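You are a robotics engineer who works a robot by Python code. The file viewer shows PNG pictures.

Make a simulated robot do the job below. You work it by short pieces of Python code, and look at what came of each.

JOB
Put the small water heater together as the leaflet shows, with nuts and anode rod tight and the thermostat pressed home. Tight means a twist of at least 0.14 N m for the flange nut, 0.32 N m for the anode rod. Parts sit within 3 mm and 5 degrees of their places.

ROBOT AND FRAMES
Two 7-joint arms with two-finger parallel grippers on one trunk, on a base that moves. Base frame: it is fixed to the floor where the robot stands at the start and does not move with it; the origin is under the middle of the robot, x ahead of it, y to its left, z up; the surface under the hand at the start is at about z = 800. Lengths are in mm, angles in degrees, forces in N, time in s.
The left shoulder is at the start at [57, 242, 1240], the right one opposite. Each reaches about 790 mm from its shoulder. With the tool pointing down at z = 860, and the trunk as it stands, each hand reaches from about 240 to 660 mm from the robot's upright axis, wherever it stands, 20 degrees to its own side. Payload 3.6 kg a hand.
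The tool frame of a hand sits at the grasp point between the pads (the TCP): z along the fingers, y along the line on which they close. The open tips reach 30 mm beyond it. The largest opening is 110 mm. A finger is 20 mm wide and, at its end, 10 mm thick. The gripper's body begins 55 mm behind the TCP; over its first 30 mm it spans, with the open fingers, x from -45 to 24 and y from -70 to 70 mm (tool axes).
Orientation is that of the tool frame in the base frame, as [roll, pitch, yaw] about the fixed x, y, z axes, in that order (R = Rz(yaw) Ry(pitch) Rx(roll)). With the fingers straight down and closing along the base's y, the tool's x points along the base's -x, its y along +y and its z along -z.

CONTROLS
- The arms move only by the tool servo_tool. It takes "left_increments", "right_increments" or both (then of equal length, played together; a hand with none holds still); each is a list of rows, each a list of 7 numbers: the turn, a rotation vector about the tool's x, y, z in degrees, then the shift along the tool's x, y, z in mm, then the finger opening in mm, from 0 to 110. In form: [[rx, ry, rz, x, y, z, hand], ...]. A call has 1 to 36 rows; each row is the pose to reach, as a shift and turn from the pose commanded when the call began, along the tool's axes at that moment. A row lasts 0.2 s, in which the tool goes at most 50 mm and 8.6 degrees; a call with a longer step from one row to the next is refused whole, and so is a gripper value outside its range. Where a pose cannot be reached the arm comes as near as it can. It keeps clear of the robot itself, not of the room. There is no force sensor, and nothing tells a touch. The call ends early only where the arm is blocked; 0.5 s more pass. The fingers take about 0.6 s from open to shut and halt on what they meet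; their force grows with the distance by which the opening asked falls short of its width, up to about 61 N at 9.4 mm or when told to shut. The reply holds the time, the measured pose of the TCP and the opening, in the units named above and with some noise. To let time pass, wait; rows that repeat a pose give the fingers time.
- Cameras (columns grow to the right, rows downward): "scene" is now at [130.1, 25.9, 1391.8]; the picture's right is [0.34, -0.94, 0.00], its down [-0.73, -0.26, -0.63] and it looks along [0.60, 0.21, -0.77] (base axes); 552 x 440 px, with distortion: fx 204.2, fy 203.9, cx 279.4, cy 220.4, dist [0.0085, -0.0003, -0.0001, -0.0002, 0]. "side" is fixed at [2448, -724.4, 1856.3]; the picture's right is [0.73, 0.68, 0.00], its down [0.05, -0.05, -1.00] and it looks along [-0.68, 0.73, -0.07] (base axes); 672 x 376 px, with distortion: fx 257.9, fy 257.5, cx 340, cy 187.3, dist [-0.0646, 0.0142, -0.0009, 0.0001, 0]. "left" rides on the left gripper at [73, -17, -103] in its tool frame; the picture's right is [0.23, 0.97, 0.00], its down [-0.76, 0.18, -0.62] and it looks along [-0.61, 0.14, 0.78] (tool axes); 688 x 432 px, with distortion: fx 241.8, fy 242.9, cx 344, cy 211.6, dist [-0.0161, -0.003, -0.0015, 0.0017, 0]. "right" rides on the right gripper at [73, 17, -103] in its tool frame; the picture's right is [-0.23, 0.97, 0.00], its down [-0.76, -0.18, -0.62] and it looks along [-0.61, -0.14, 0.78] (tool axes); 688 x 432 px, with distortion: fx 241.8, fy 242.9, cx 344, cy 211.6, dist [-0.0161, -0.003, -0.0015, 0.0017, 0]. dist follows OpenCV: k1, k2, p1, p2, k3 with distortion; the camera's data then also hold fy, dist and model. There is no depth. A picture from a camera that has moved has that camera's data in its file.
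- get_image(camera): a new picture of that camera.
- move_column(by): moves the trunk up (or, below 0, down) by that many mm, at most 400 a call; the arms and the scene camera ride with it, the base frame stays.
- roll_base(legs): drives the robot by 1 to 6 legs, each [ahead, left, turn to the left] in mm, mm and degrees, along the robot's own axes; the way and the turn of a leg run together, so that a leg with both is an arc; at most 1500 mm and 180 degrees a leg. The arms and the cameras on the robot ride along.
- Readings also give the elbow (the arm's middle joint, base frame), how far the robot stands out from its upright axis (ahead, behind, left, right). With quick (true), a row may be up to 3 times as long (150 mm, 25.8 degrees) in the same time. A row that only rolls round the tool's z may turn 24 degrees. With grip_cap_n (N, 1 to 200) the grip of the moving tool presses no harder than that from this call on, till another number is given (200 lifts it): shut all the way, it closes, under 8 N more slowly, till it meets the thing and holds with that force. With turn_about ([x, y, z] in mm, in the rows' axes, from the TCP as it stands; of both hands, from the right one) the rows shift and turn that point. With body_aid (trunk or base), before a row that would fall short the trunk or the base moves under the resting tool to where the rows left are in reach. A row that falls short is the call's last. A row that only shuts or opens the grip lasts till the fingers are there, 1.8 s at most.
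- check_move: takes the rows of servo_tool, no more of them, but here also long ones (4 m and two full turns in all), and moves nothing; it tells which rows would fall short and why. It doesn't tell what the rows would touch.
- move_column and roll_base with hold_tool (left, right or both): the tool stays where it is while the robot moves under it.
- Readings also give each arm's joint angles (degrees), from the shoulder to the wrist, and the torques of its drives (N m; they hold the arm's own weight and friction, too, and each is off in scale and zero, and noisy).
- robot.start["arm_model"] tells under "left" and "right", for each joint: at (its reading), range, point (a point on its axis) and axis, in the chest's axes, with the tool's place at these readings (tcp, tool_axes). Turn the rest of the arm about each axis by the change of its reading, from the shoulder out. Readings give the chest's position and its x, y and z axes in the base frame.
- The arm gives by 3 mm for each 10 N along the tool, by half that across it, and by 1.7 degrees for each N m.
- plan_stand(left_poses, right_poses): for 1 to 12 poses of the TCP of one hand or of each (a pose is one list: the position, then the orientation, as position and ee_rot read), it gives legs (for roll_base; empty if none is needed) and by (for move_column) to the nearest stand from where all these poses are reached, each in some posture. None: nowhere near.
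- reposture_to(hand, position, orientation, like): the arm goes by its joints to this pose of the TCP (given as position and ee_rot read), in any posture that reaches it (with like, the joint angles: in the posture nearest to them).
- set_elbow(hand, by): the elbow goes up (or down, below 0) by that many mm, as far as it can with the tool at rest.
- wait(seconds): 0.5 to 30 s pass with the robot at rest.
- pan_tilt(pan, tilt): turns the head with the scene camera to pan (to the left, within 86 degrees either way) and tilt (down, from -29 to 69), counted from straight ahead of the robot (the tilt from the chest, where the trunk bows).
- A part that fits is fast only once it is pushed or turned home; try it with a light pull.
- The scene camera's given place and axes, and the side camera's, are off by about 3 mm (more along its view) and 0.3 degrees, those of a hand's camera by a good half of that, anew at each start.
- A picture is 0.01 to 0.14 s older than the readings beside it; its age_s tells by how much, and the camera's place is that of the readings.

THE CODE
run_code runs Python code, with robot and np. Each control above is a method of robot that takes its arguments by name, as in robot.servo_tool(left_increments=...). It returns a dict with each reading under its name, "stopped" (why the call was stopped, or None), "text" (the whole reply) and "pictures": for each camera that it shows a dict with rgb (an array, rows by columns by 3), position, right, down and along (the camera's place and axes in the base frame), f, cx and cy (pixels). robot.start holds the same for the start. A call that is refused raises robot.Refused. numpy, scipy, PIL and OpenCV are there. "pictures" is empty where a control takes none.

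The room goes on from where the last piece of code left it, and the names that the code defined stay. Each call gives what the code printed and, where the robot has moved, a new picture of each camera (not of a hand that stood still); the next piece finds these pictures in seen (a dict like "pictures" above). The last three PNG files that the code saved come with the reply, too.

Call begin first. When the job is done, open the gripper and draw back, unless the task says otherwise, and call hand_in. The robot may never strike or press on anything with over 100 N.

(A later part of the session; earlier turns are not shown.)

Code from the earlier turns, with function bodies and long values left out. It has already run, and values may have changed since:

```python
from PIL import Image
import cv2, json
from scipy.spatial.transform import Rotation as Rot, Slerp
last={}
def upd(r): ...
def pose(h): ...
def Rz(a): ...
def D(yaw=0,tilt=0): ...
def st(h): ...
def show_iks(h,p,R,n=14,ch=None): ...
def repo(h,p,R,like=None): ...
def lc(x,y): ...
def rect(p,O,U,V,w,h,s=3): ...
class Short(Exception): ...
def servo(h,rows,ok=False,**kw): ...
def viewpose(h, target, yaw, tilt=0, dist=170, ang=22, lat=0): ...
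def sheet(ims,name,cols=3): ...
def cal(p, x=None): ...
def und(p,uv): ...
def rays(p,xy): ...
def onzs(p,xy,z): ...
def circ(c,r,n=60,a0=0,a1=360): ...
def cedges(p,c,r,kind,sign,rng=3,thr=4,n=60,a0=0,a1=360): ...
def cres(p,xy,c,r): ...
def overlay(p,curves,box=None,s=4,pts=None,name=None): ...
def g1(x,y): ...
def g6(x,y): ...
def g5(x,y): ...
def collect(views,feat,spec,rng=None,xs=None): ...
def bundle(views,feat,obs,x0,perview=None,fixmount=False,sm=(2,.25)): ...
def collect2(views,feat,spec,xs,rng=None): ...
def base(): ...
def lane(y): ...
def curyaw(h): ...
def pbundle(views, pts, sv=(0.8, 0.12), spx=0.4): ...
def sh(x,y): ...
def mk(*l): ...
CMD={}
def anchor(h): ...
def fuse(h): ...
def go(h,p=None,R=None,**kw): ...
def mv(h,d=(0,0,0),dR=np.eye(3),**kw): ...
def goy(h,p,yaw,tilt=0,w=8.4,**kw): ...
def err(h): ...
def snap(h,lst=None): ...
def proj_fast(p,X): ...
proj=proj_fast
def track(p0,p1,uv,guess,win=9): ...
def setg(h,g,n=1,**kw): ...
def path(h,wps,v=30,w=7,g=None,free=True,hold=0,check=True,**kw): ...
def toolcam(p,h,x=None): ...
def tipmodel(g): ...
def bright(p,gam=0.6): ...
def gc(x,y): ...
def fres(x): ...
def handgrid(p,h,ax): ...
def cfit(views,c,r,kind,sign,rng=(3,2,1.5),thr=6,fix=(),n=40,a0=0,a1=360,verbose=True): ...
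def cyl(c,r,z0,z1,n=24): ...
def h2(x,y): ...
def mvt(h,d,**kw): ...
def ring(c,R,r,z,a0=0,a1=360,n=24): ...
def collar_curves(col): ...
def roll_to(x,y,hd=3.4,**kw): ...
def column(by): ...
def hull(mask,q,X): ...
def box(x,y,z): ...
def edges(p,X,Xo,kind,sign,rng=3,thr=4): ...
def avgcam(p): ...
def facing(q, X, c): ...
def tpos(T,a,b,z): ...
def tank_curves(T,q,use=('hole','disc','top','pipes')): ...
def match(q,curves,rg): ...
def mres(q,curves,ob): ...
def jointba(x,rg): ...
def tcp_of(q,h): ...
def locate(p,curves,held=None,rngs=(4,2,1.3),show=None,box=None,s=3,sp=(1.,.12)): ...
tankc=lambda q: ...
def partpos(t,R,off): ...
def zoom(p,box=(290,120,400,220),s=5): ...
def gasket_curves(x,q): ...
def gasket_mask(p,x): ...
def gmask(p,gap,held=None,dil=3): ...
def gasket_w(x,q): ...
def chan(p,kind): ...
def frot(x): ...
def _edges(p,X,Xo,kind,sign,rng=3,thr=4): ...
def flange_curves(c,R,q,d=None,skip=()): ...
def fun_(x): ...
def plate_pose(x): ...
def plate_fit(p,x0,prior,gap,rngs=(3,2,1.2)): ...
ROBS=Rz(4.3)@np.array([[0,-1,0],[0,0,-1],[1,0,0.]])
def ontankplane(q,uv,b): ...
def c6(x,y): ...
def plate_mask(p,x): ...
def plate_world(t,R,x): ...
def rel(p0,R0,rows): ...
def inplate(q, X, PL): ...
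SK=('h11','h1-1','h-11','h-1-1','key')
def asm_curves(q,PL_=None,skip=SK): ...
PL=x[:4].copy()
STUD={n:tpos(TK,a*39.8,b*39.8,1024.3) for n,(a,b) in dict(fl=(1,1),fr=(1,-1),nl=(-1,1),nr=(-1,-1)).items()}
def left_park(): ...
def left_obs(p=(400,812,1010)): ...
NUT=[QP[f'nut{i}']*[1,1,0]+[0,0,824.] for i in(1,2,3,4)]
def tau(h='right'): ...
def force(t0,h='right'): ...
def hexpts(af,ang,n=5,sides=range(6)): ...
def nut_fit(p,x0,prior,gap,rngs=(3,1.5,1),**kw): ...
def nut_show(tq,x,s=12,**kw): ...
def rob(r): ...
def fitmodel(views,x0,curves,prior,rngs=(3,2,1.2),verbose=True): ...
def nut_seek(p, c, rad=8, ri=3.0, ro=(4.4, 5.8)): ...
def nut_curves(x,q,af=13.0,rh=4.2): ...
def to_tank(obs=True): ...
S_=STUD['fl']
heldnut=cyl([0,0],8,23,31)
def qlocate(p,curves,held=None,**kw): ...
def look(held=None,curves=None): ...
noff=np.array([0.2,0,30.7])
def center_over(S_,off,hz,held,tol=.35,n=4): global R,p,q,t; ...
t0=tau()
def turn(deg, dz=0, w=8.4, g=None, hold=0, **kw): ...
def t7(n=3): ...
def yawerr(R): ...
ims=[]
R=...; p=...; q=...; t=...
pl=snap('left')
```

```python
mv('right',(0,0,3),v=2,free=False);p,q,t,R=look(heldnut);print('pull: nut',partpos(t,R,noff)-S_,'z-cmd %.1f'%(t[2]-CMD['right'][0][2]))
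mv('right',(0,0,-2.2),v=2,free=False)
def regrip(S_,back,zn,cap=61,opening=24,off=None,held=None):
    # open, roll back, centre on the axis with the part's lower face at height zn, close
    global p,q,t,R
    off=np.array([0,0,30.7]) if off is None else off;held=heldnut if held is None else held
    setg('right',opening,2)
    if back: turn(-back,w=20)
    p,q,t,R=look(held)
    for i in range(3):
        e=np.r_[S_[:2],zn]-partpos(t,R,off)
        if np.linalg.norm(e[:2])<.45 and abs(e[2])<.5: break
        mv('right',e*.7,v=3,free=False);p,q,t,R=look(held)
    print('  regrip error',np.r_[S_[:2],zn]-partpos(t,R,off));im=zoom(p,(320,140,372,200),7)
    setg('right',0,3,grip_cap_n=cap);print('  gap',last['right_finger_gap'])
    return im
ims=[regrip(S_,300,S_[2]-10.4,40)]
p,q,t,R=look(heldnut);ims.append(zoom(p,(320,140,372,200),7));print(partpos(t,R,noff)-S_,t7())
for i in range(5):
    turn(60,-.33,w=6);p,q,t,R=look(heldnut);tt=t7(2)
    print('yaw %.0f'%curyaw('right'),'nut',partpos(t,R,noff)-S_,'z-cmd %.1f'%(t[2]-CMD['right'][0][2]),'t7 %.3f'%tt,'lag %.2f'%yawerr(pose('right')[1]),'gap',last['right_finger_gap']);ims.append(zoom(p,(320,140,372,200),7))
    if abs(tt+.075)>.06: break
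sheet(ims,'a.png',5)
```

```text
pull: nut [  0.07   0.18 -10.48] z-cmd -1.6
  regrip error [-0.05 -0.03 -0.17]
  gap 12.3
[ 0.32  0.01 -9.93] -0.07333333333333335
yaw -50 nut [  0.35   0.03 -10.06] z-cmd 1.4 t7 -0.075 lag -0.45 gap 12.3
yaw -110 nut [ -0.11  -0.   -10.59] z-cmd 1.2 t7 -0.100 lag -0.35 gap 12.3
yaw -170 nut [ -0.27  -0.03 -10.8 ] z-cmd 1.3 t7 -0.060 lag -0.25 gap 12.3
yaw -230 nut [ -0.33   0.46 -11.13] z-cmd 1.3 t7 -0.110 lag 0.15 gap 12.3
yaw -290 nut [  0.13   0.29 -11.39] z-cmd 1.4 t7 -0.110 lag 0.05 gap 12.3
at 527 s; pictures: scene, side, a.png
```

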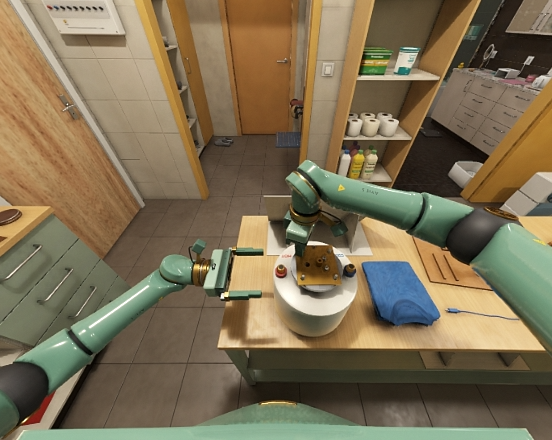

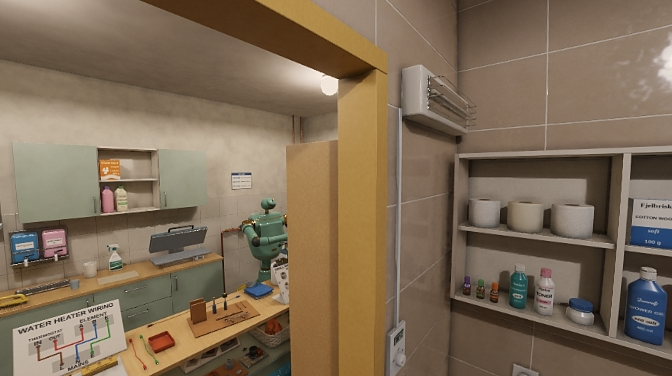

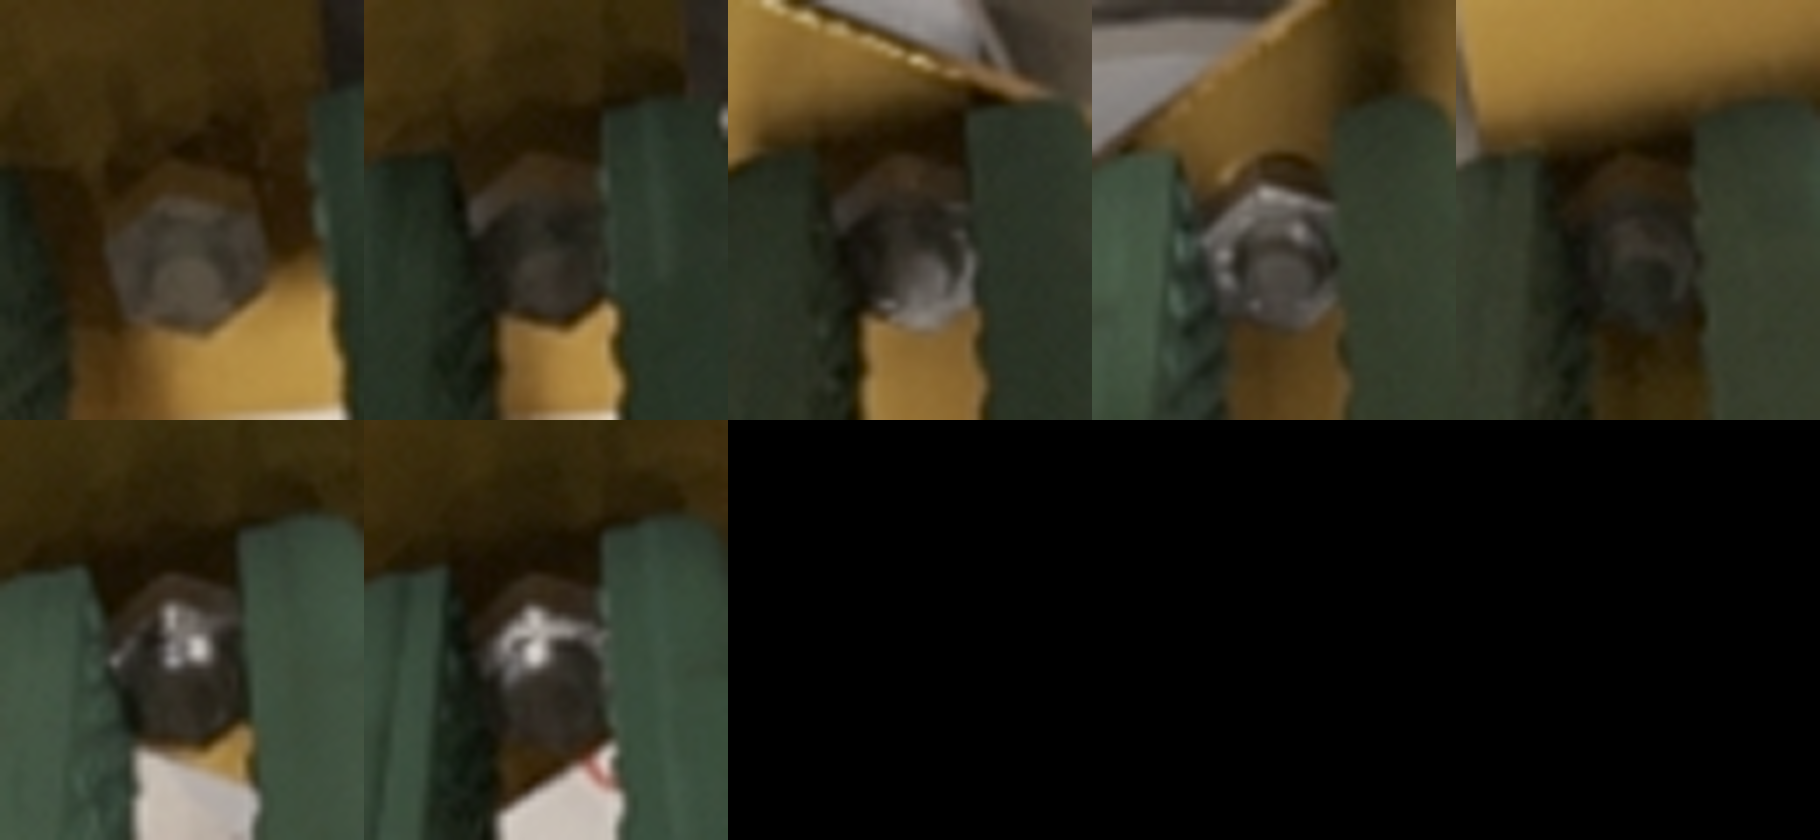

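```python
mv('right',(0,0,.8),free=False)
ims=[regrip(S_,300,S_[2]-11.4,200)]
z7=t7(5);print('zero',z7);tot=0
for i in range(20):
    turn(15,-.06,w=5);tot+=15;tt=t7(2)-z7
    print(tot,'t7 %.3f'%tt,'lag %.2f'%yawerr(pose('right')[1]),'gap',last['right_finger_gap'],'z',last['right_position'][2])
    if tt>.07: break
p,q,t,R=look(heldnut);ims.append(zoom(p,(320,140,372,200),7));print(partpos(t,R,noff)-S_,'z-cmd %.1f'%(t[2]-CMD['right'][0][2]));sheet(ims,'a.png',2)
pl=snap('left');Image.fromarray(zoom(pl,(240,30,400,140),8)).save('b.png')
```

```text
regrip error [-0.11  0.22 -0.03]
  gap 11.8
zero -0.068
15 t7 -0.022 lag -0.35 gap 11.8 z 1044.1
30 t7 -0.012 lag -0.15 gap 11.8 z 1044.0
45 t7 -0.017 lag -0.15 gap 11.8 z 1044.0
60 t7 0.028 lag -0.25 gap 11.8 z 1043.9
75 t7 0.008 lag -0.25 gap 11.8 z 1043.9
90 t7 0.003 lag -0.15 gap 11.8 z 1043.9
105 t7 -0.007 lag -0.05 gap 11.8 z 1043.9
120 t7 0.003 lag -0.05 gap 11.8 z 1043.8
135 t7 0.018 lag -0.35 gap 11.8 z 1043.8
150 t7 0.023 lag -0.05 gap 11.8 z 1043.7
165 t7 0.028 lag -0.25 gap 11.8 z 1043.6
180 t7 0.023 lag -0.25 gap 11.8 z 1043.5
195 t7 -0.012 lag -0.65 gap 11.8 z 1043.5
210 t7 0.008 lag -0.25 gap 11.8 z 1043.4
225 t7 0.013 lag -0.25 gap 11.8 z 1043.4
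240 t7 0.013 lag -0.25 gap 11.8 z 1043.7
255 t7 0.013 lag -0.15 gap 11.8 z 1043.7
270 t7 -0.002 lag -0.25 gap 11.8 z 1043.6
285 t7 0.023 lag -0.05 gap 11.8 z 1043.5
300 t7 0.008 lag -0.45 gap 11.8 z 1043.5
[  0.12   0.19 -12.62] z-cmd 1.0
at 567 s; pictures: scene, left, side, a.png, b.png
```

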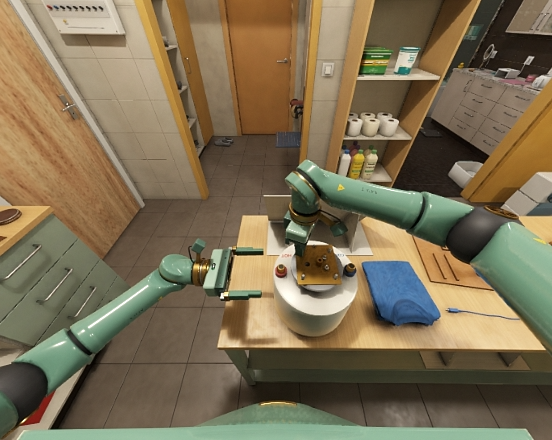

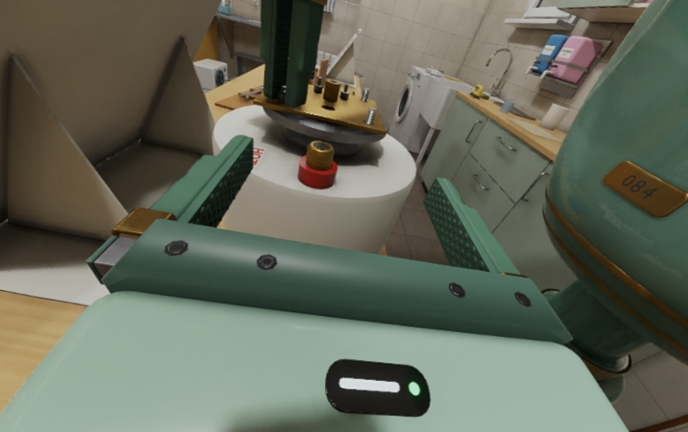

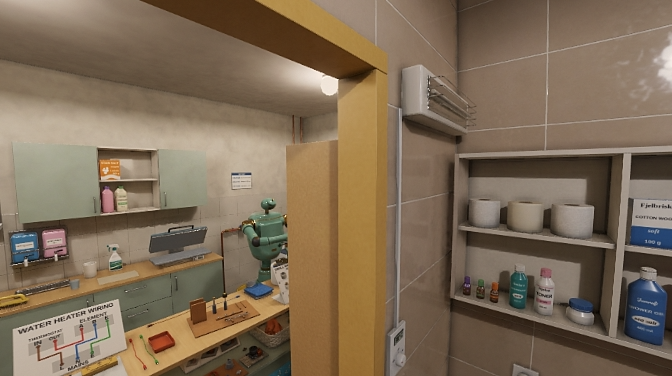

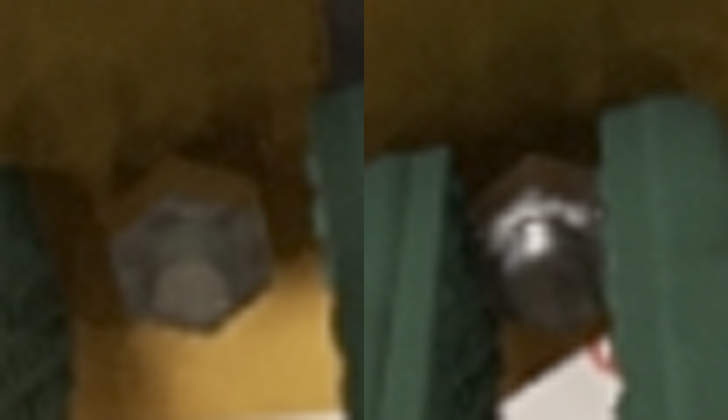

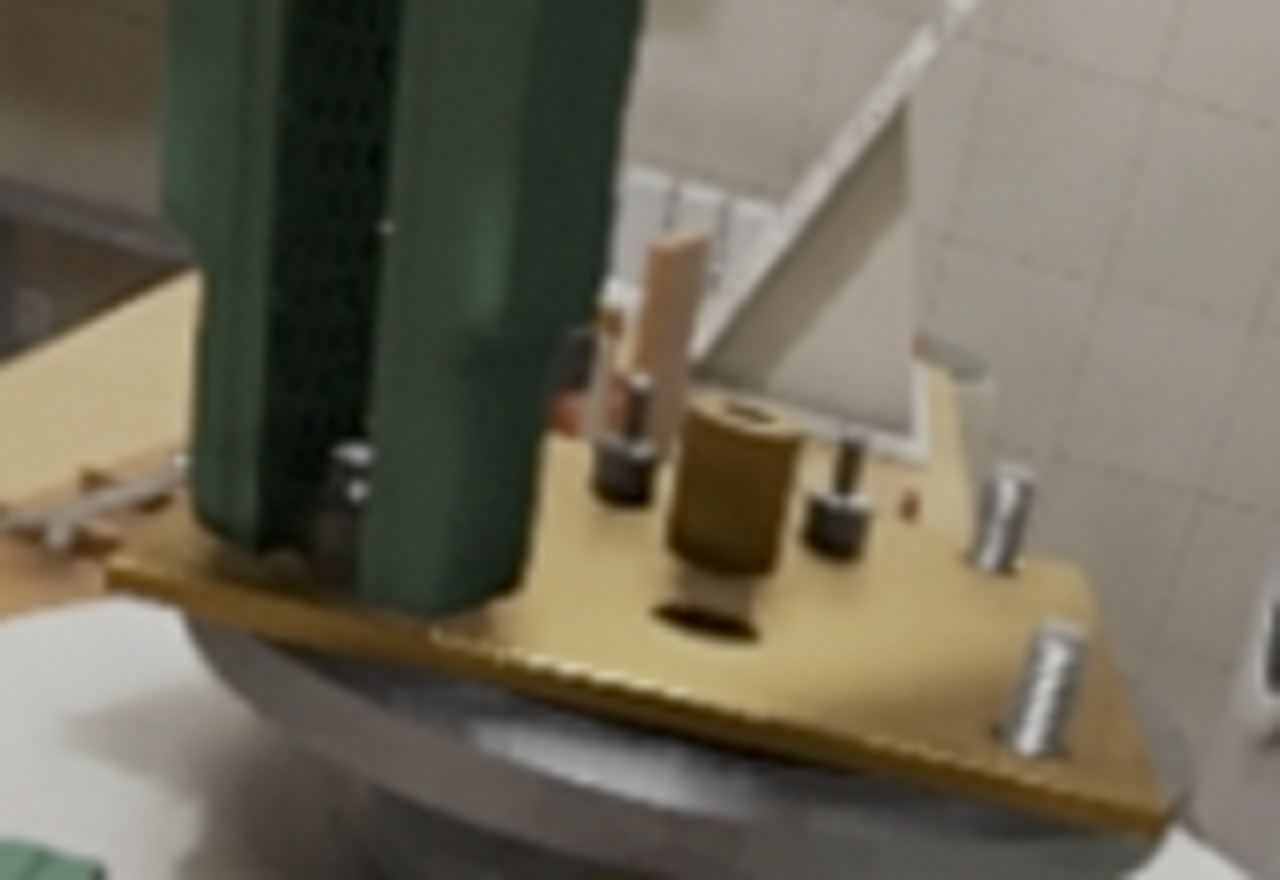

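```python
mv('right',(0,0,.5),free=False);setg('right',24,2);mv('right',(0,0,30),v=8,free=False);turn(-300,w=20)
def hexagon(c,ang,z,af=13):
    a=np.radians(ang+60*np.arange(6));return np.c_[c[0]+af/np.sqrt(3)*np.cos(a),c[1]+af/np.sqrt(3)*np.sin(a),np.full(6,z)]
def side(S_,s=14,half=(28,20),extra=()):
    pl=snap('left');ql,_,_=qlocate(pl,asm_curves)
    u=np.round(proj(ql,S_-[0,0,6])).astype(int)
    # rectified view of the upright plane through the stud, with height marks every 2 mm from the plate's top
    d=S_-ql['position'];U=np.cross(d,[0,0,1]);U/=np.linalg.norm(U)
    im=rect(bright(ql,.8),np.r_[S_[:2],PL[2]+22]-U*18,U,np.array([0,0,-1.]),36,30,s).copy()
    for k in range(0,22,2): cv2.line(im,(0,(22-k)*s),(14,(22-k)*s),(255,0,0),1);cv2.putText(im,str(k),(16,(22-k)*s+4),0,.4,(255,255,255),1);cv2.line(im,(36*s-14,(22-k)*s),(36*s,(22-k)*s),(255,0,0),1)
    return im
Image.fromarray(np.hstack([side(S_,22),side(STUD['nl'],22)])).save('a.png')
```

```text
at 574 s; pictures: scene, right, left, side, a.png
```

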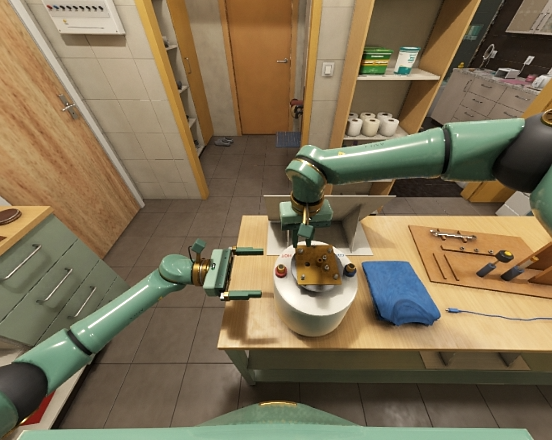

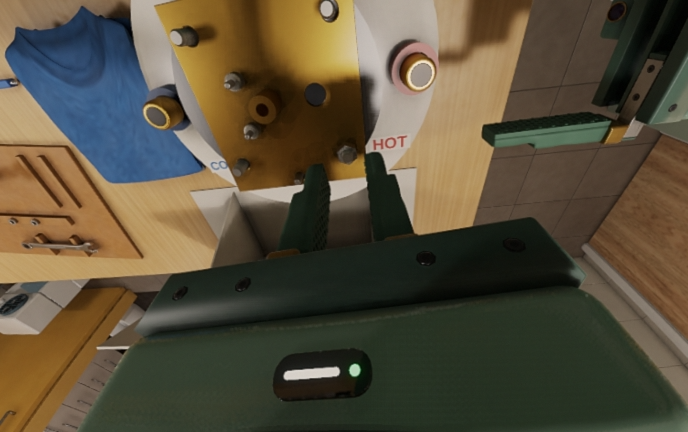

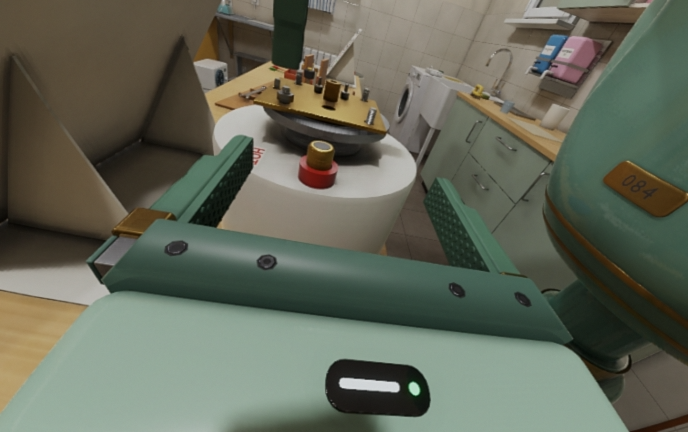

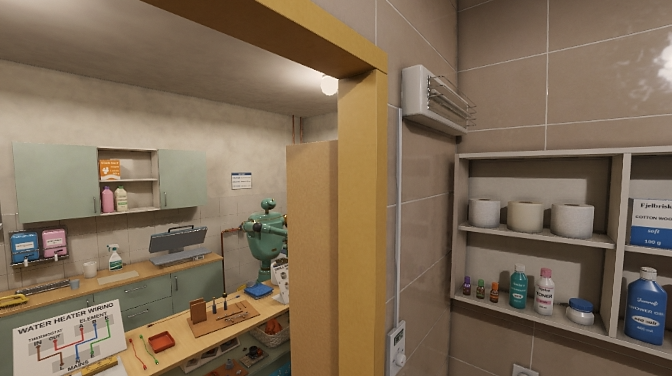

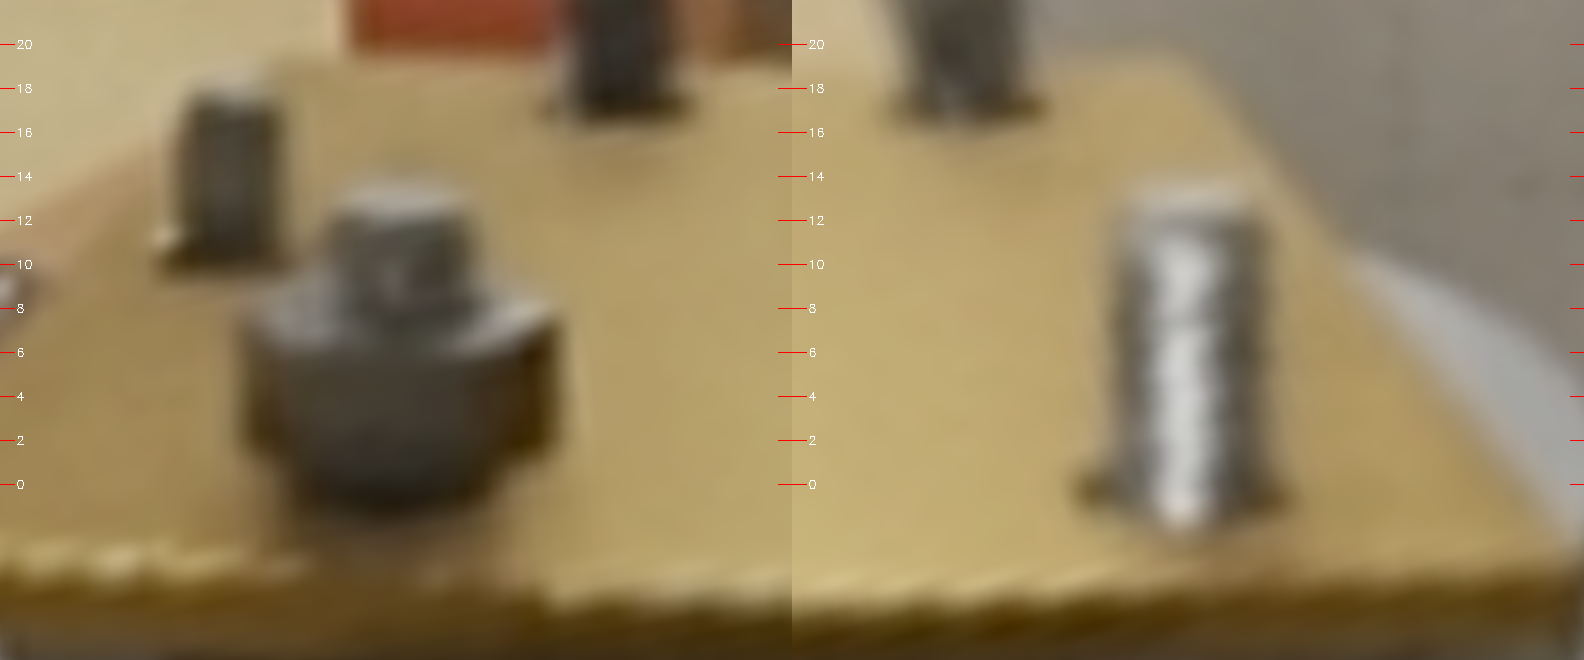

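```python
mv('right',(0,0,-29.3),v=6,free=False)
def stroke(total=300,step=20,thr=.07,pitch=1.25,w=5,quiet=False):
    # turn until the wrist torque has risen by thr; returns the angle turned and the torque
    global z7
    tot=0;log=[]
    while tot<total:
        s_=min(step,total-tot);turn(s_,-pitch*s_/360,w=w);tot+=s_;tt=tau()[6]-z7
        if tt>thr*.6: tt=t7(3)-z7
        log.append(round(tt,2))
        if tt>thr: break
    print('  turned',tot,'torques',log,'gap',last['right_finger_gap'],'z',last['right_position'][2],'lag %.2f'%yawerr(pose('right')[1]))
    return tot,tt
regrip(S_,0,1013.6,200);z7=-.072
tot,tt=stroke()
if tt<=.07:
    regrip(S_,300,1013.2,200);tot,tt=stroke(step=12)
print(curyaw('right'))
```

```text
regrip error [-0.21 -0.09  0.42]
  gap 11.9
  turned 300 torques [np.float64(0.04), np.float64(0.04), np.float64(0.03), np.float64(0.02), np.float64(0.02), np.float64(-0.05), np.float64(0.01), np.float64(0.04), np.float64(0.03), np.float64(0.02), np.float64(0.02), np.float64(0.04), np.float64(0.04), np.float64(0.02), np.float64(-0.03)] gap 11.9 z 1043.2 lag -0.05
  regrip error [ 0.35 -0.3   0.34]
  gap 12.0
  turned 252 torques [np.float64(0.02), np.float64(-0.04), np.float64(-0.01), np.float64(0.0), np.float64(0.03), np.float64(-0.01), np.float64(0.03), np.float64(0.01), np.float64(0.03), np.float64(-0.04), np.float64(0.01), np.float64(0.02), np.float64(0.04), np.float64(0.02), np.float64(0.02), np.float64(0.06), np.float64(0.01), np.float64(0.04), np.float64(0.05), np.float64(0.05), np.float64(0.08)] gap 12.0 z 1042.2 lag -0.25
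-242.2001745330138
at 635 s; pictures: scene, right, left, side
```

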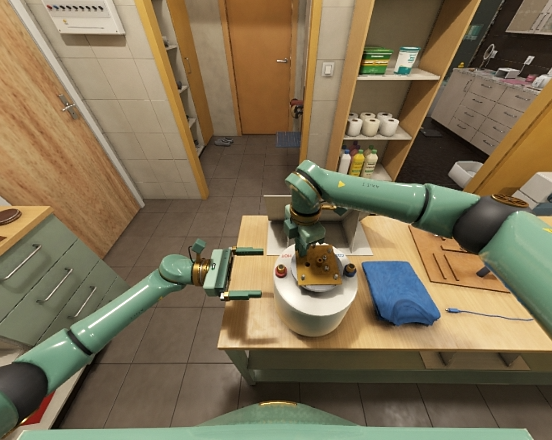

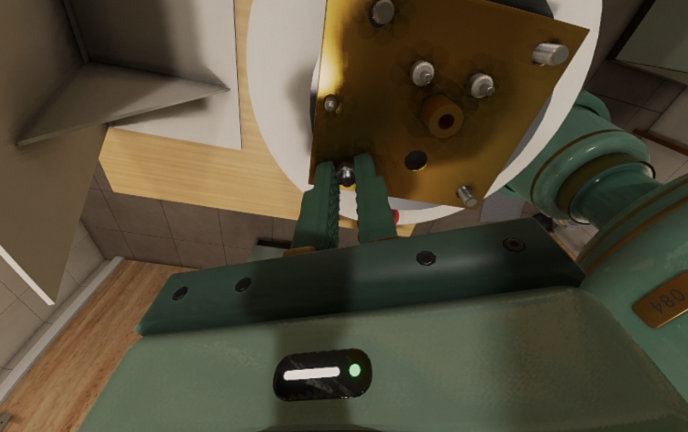

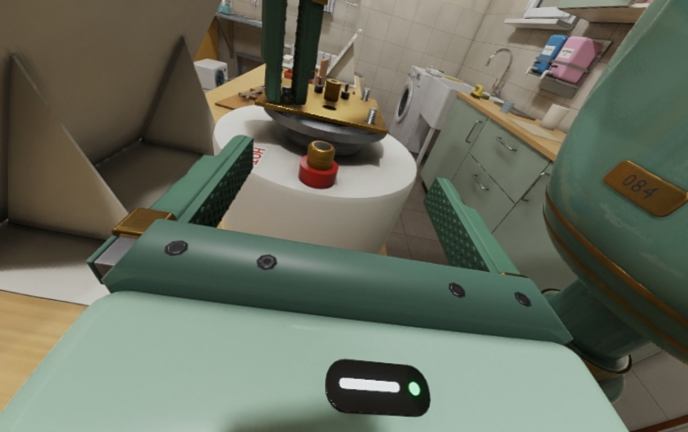

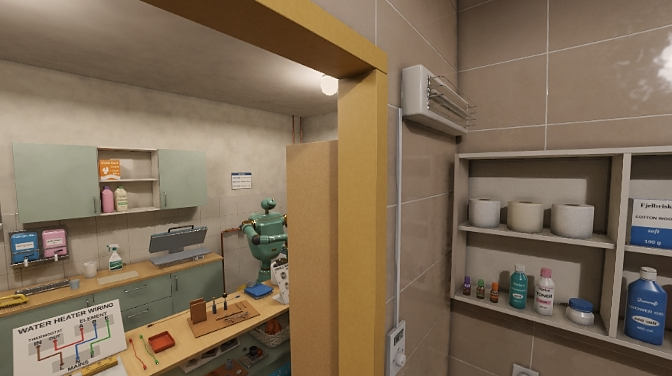

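```python
mv('right',(0,0,1.5),free=False)
im=regrip(S_,180,1013.3,200)
z7=t7(6);print('zero',z7);tot=0
for i in range(25):
    turn(6,0,w=3);tot+=6;tt=t7(3)-z7
    print(tot,'t7 %.3f'%tt,'lag %.2f'%yawerr(pose('right')[1]),'gap',last['right_finger_gap'],'z',last['right_position'][2])
    if tt>.13: break
p,q,t,R=look(heldnut);print(partpos(t,R,noff)-S_)
sheet([im,zoom(p,(320,140,372,200),7)],'a.png',2)
```

```text
regrip error [-0.31  0.32 -0.48]
  gap 11.6
zero -0.08666666666666667
6 t7 0.030 lag 0.15 gap 11.6 z 1045.2
12 t7 0.077 lag -0.15 gap 11.6 z 1045.2
18 t7 0.057 lag -0.05 gap 11.6 z 1045.2
24 t7 0.120 lag -0.15 gap 11.6 z 1045.1
30 t7 0.127 lag -0.15 gap 11.6 z 1045.1
36 t7 0.097 lag -0.05 gap 11.6 z 1045.1
42 t7 0.083 lag -0.25 gap 11.6 z 1045.1
48 t7 0.093 lag -0.25 gap 11.6 z 1045.1
54 t7 0.137 lag 0.15 gap 11.6 z 1045.0
[ -0.02   0.01 -11.31]
at 660 s; pictures: scene, right, side, a.png
```

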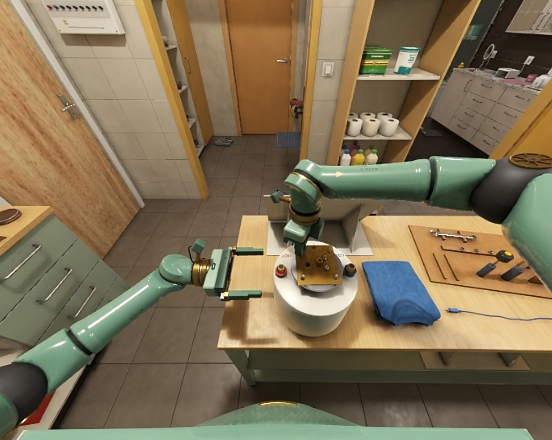

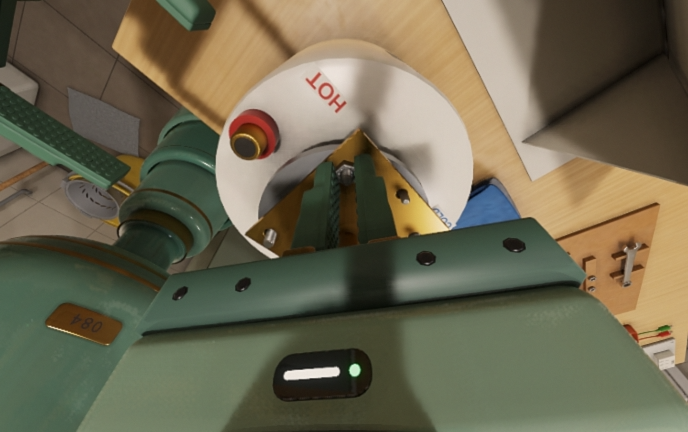

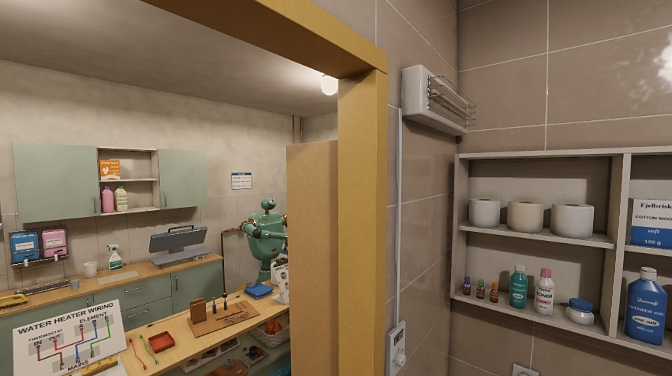

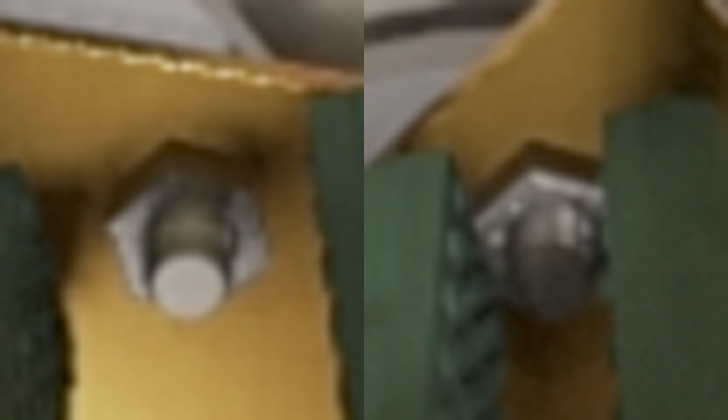

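```python
turn(-1,0);setg('right',24,2);mv('right',(0,0,40),v=8,free=False)
NUTYAW={'fl':curyaw('right')}
goy('right',[428,640,1100],-177)
Image.fromarray(np.hstack([side(S_,16),side(STUD['nl'],16),side(STUD['nr'],16)])).save('a.png')
pl=snap('left');Image.fromarray(zoom(pl,(240,60,400,160),9)).save('b.png')
p,q,t,R=look()
def plate6(views):
    for q in views: q.pop('_fcam',None)
    cv=lambda x,q:flange_curves(x[:3],Rot.from_rotvec(np.radians([x[4],x[5],0])).as_matrix()@Rz(x[3]),q,skip=SK)
    x=fitmodel(views,np.r_[PL,0,0],cv,np.array([2,2,2,2,2,2.]),verbose=False);print('plate minus model',x-np.r_[PL,0,0]);return x
ql,_,_=qlocate(pl,tankc);q2,_,_=qlocate(p,lambda q:asm_curves(q)[5:]);plate6([q2,ql])
```

```text
plate minus model [-1.    0.08  0.69 -0.05 -0.56  1.05]
at 667 s; pictures: scene, right, side, a.png, b.png
```

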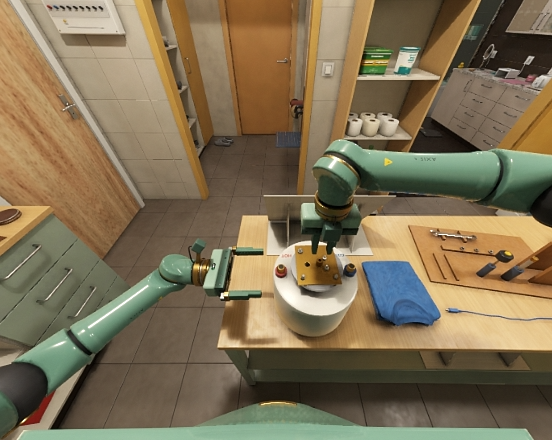

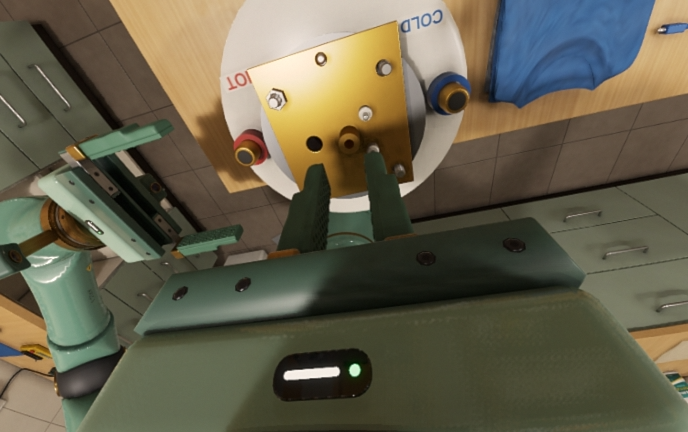

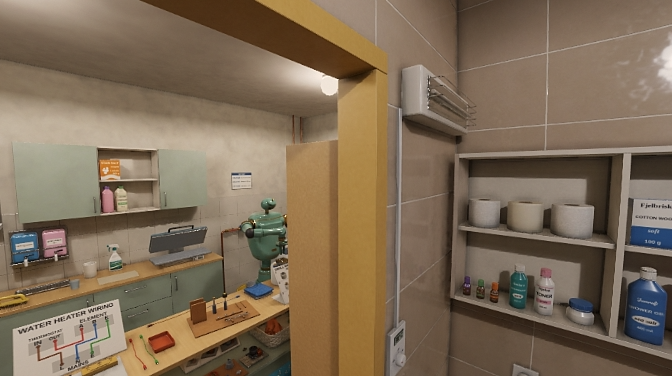

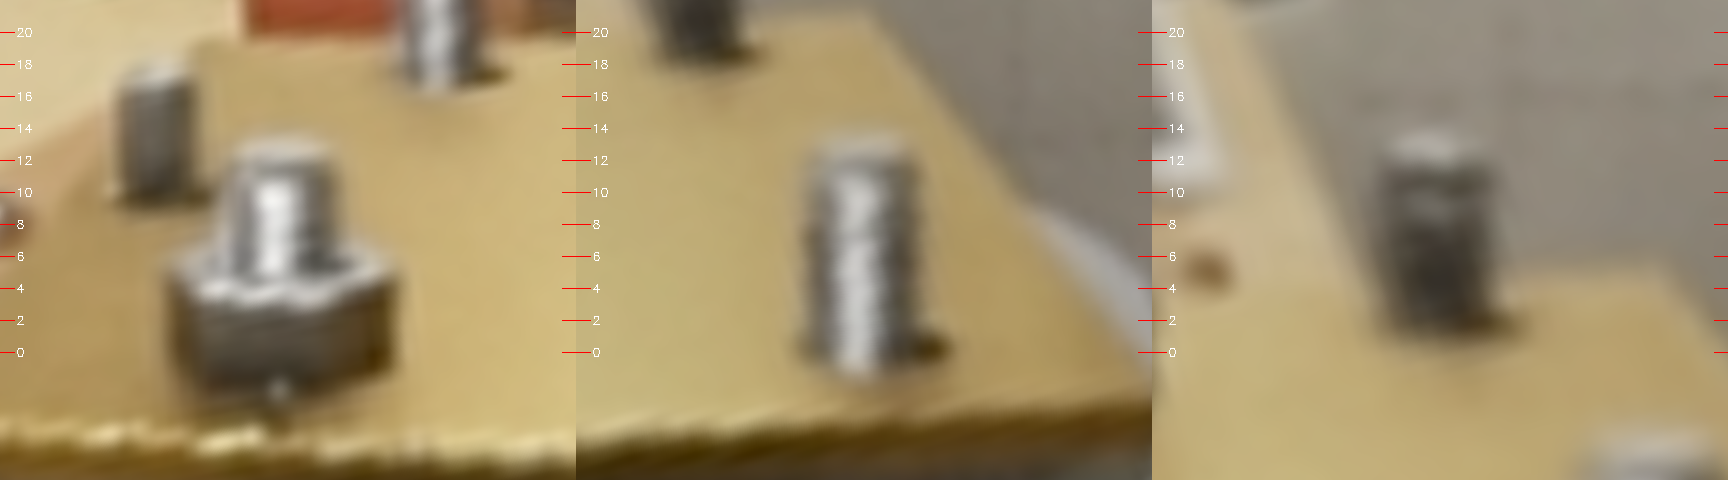

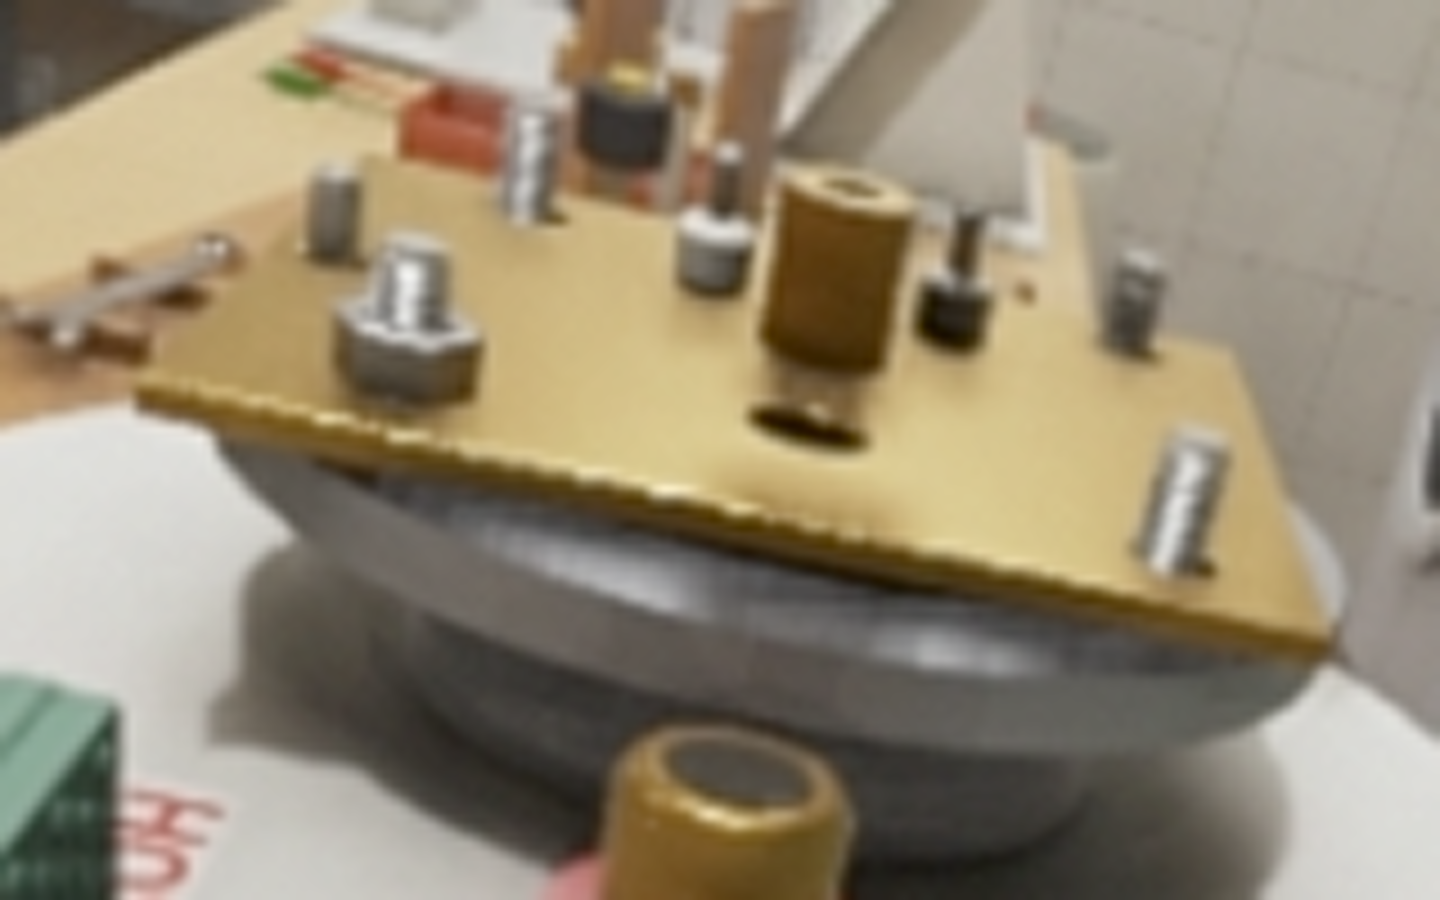

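```python
def look_t(held=None):
    p=snap('right');q,t,R=qlocate(p,lambda q:asm_curves(q)[5:],held);return p,q,t,R
print(NUTYAW)
y0=NUTYAW['fl']-120
goy('right',[S_[0],S_[1],1075],y0);go('right',[S_[0],S_[1],1052],D(y0),v=6)
p,q,t,R=look_t(heldnut);e=np.r_[S_[:2],1013.3]-partpos(t,R,[0,0,30.7]);print(e)
mv('right',e,v=3,free=False);p,q,t,R=look_t(heldnut);print(np.r_[S_[:2],1013.3]-partpos(t,R,[0,0,30.7]));ims=[zoom(p,(320,140,372,200),7)]
setg('right',0,3,grip_cap_n=200);print(last['right_finger_gap']);z7=t7(4)
for i in range(6):
    turn(-30,.1,w=5);print(-30*(i+1),'t7 %.3f'%(t7(2)-z7))
setg('right',24,2);mv('right',(0,0,40),v=8,free=False);NUTYAW['fl']=curyaw('right')
goy('right',[428,640,1100],-177)
Image.fromarray(np.hstack([side(S_,16),side(STUD['nl'],16),side(STUD['nr'],16)])).save('a.png')
pl=snap('left');Image.fromarray(zoom(pl,(240,60,400,160),9)).save('b.png')
p,q2,t,R=look_t();ql,_,_=qlocate(pl,tankc);plate6([q2,ql])
```

```text
{'fl': np.float64(-114.80000000000001)}
[ 1.66  0.04 -7.71]
[ 0.25 -0.29 -0.28]
11.8
-30 t7 -0.052
-60 t7 -0.043
-90 t7 -0.043
-120 t7 -0.017
-150 t7 -0.003
-180 t7 -0.052
plate minus model [-0.21 -0.5   0.03 -0.82  0.34  0.27]
at 695 s; pictures: scene, side, a.png, b.png
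```

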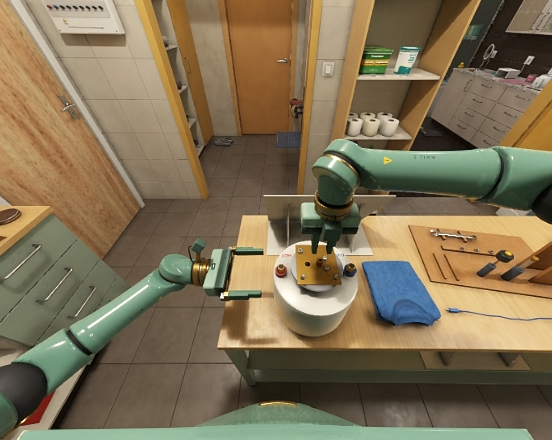

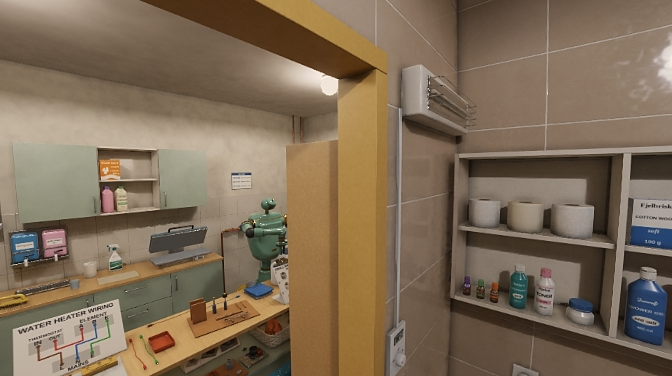

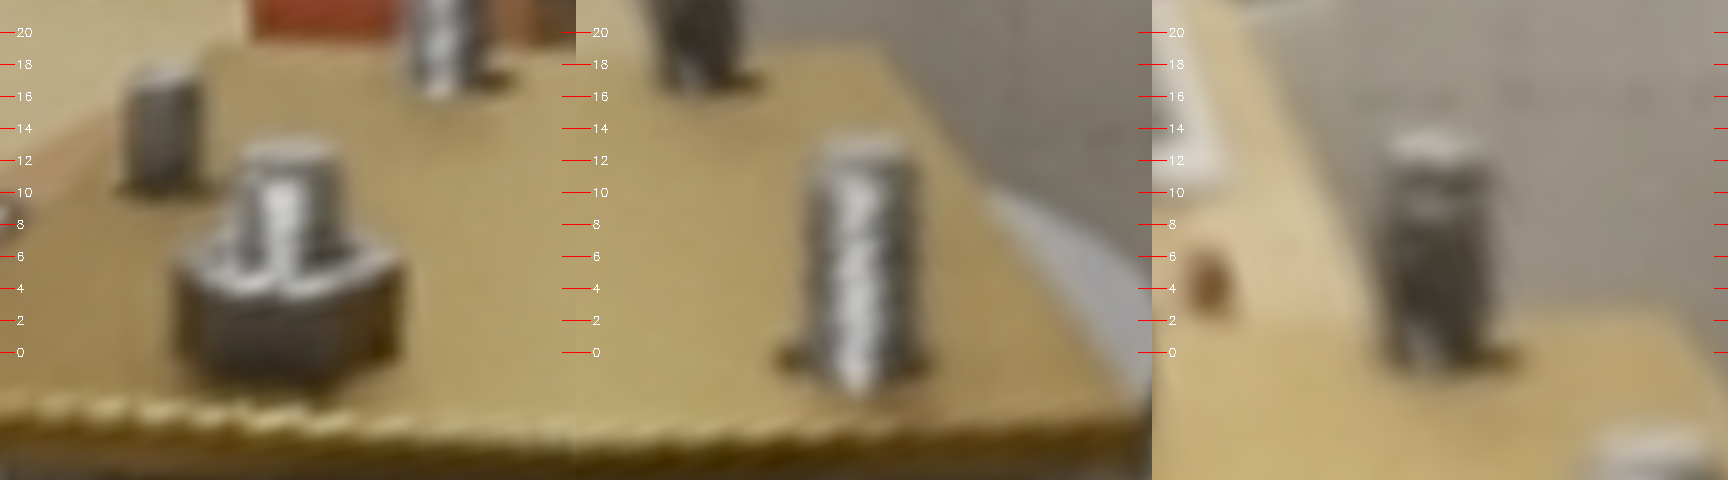

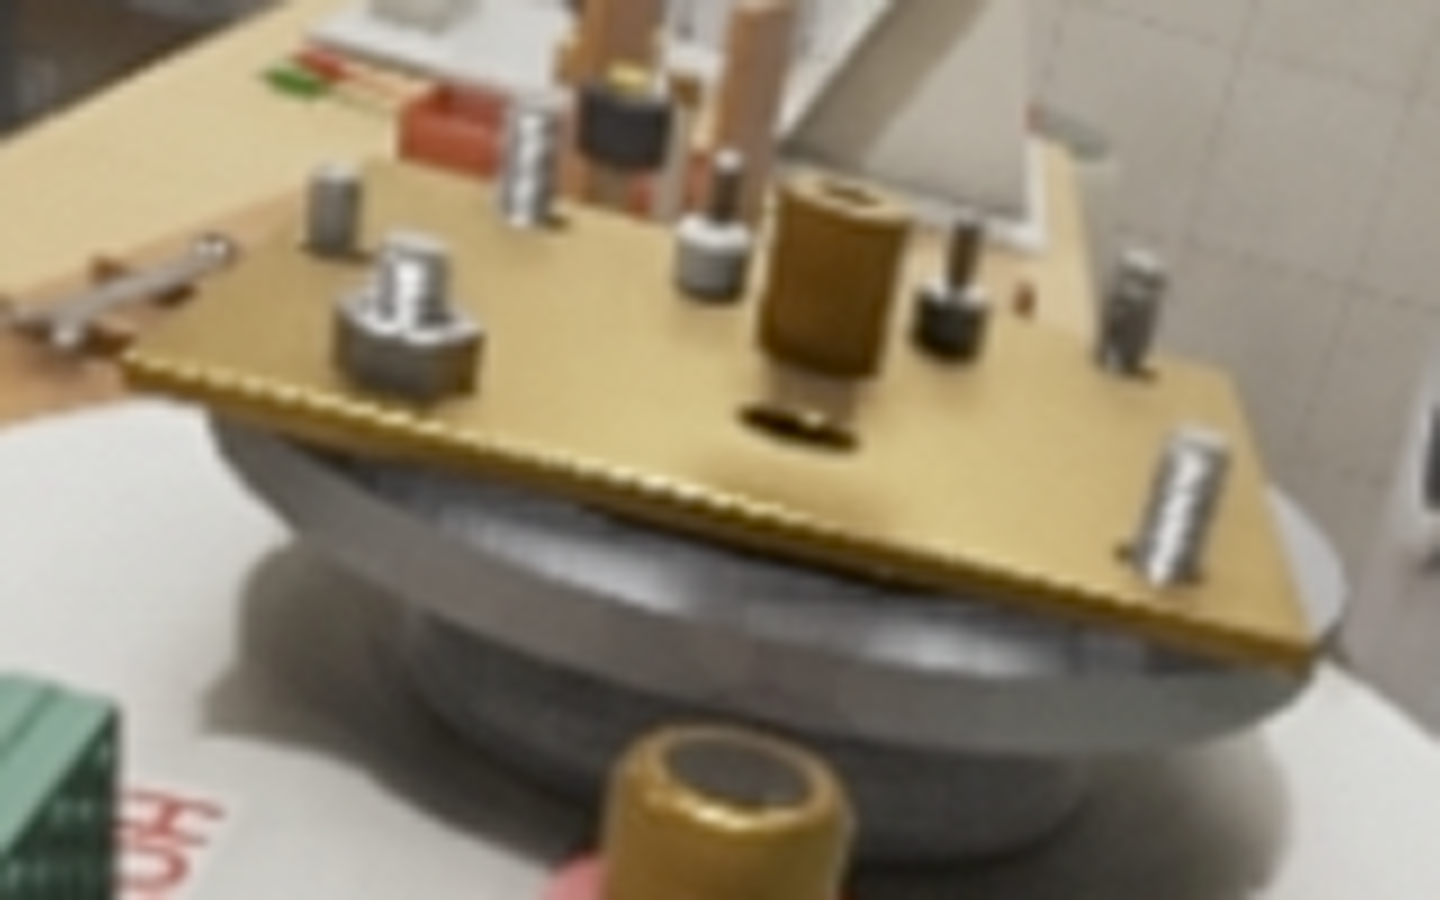

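```python
TURNS={'fl':1325}
def left_park():
    b=base();Rb=Rz(b[2]-3.4)
    if CMD['left'][0][2]<1100: go('left',CMD['left'][0]+[0,40,60],v=20)
    go('left',np.r_[b[:2],0]+Rb@[390,170,last['chest position'][2]+15],Rb@ROBS,v=25)
def to_parts(y,dx=5):
    goy('right',[435,520,1150],-177);left_park()
    roll_to(lane(y)+dx,y)
    column(1190-last['chest position'][2]);st('right');st('left');print('left elbow',last['left_elbow'])
def pick_nut(n):
    global p
    setg('right',30,2)
    mv('right',(0,0,max(0,1020-CMD['right'][0][2])))
    goy('right',[n[0],n[1],1010],-186)
    go('right',[n[0],n[1],900],D(-186),v=20)
    go('right',[n[0],n[1],866],D(-186),v=8)
    p=snap('right');c_=nut_seek(p,[0,0,CMD['right'][0][2]-825.],6);xn,tq=nut_fit(p,np.r_[c_,0],[2,2,.05,10],30,(1.5,1));ims=[nut_show(tq,xn,8)]
    assert abs(xn[3])<8 and fitmodel.n>30
    mvt('right',(xn[0],xn[1],13),v=4,free=False);mvt('right',(0,0,1),free=False);t0=tau();zs=[]
    for i in range(8):
        mv('right',(0,0,-1),free=False);F=force(t0);zs.append((round(CMD['right'][0][2],1),round(F[2],1)))
        if F[2]>2.5: break
    print(zs);assert F[2]>2.5
    ztouch=CMD['right'][0][2]+F[2]/1.9
    mv('right',(0,0,ztouch+1.0-CMD['right'][0][2]),free=False)
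    for i in range(3):
        p=snap('right');c_=nut_seek(p,[0,0,24.4],3);xn,tq=nut_fit(p,np.r_[c_,0],[2,2,.05,10],30,(1.5,1))
        if abs(xn[0])<.5 and abs(xn[1])<.8: break
        mvt('right',(xn[0]*.7,xn[1]*.6,0),free=False)
    ims.append(nut_show(tq,xn,8))
    setg('right',0,3,grip_cap_n=30);print('gap',last['right_finger_gap'])
    mv('right',(0,0,15),v=5,free=False);mv('right',(0,0,150),v=25);st('right')
    p=snap('right');xn,tq=nut_fit(p,[xn[0],0,24.4,0],[.7,.3,.05,2],12,(1.5,1));ims.append(nut_show(tq,xn,8));sheet(ims,'a.png',3)
    return xn
to_parts(210)
xn=pick_nut(NUT[2]+[1,.5,0])
```

```text
base [ 53.3 199.5   3.5] None [516.0, 316.0, 574.0, 532.0]
chest [104.7, 204.7, 1191.2] None
right [ 481.4    4.  1032.2] [179.9   0.    2.9] gap 23.6 q [ 101.3   54.3  -86.8  121.4 -123.8  115.2   29.7] stop None
left [ 438.9  375.  1204.9] [104.1 -89.9  -9.6] gap 109.4 q [ 44.1  56.1 -18.6 123.5 -58.7  60.9 -63.8] stop None
left elbow [220.3, 708.6, 1056.6]
fit [ 0.75  0.61 40.96  0.18] n 51 med 0.13
[(np.float64(851.0), np.float64(-0.4)), (np.float64(850.0), np.float64(-1.0)), (np.float64(849.0), np.float64(0.8)), (np.float64(848.0), np.float64(3.7))]
fit [ 0.63  0.32 24.4   1.41] n 50 med 0.16
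fit [ 0.48  0.48 24.4   0.32] n 51 med 0.19
gap 12.3
right [ 665.5   37.1 1015.7] [179.9   0.   -6.2] gap 12.1 q [ 100.4   28.4  -90.5   68.2 -124.7  111.3   13.3] stop None
fit [-0.21 -0.02 24.4  -0.05] n 33 med 0.34
at 724 s; pictures: scene, right, left, side, a.png
```

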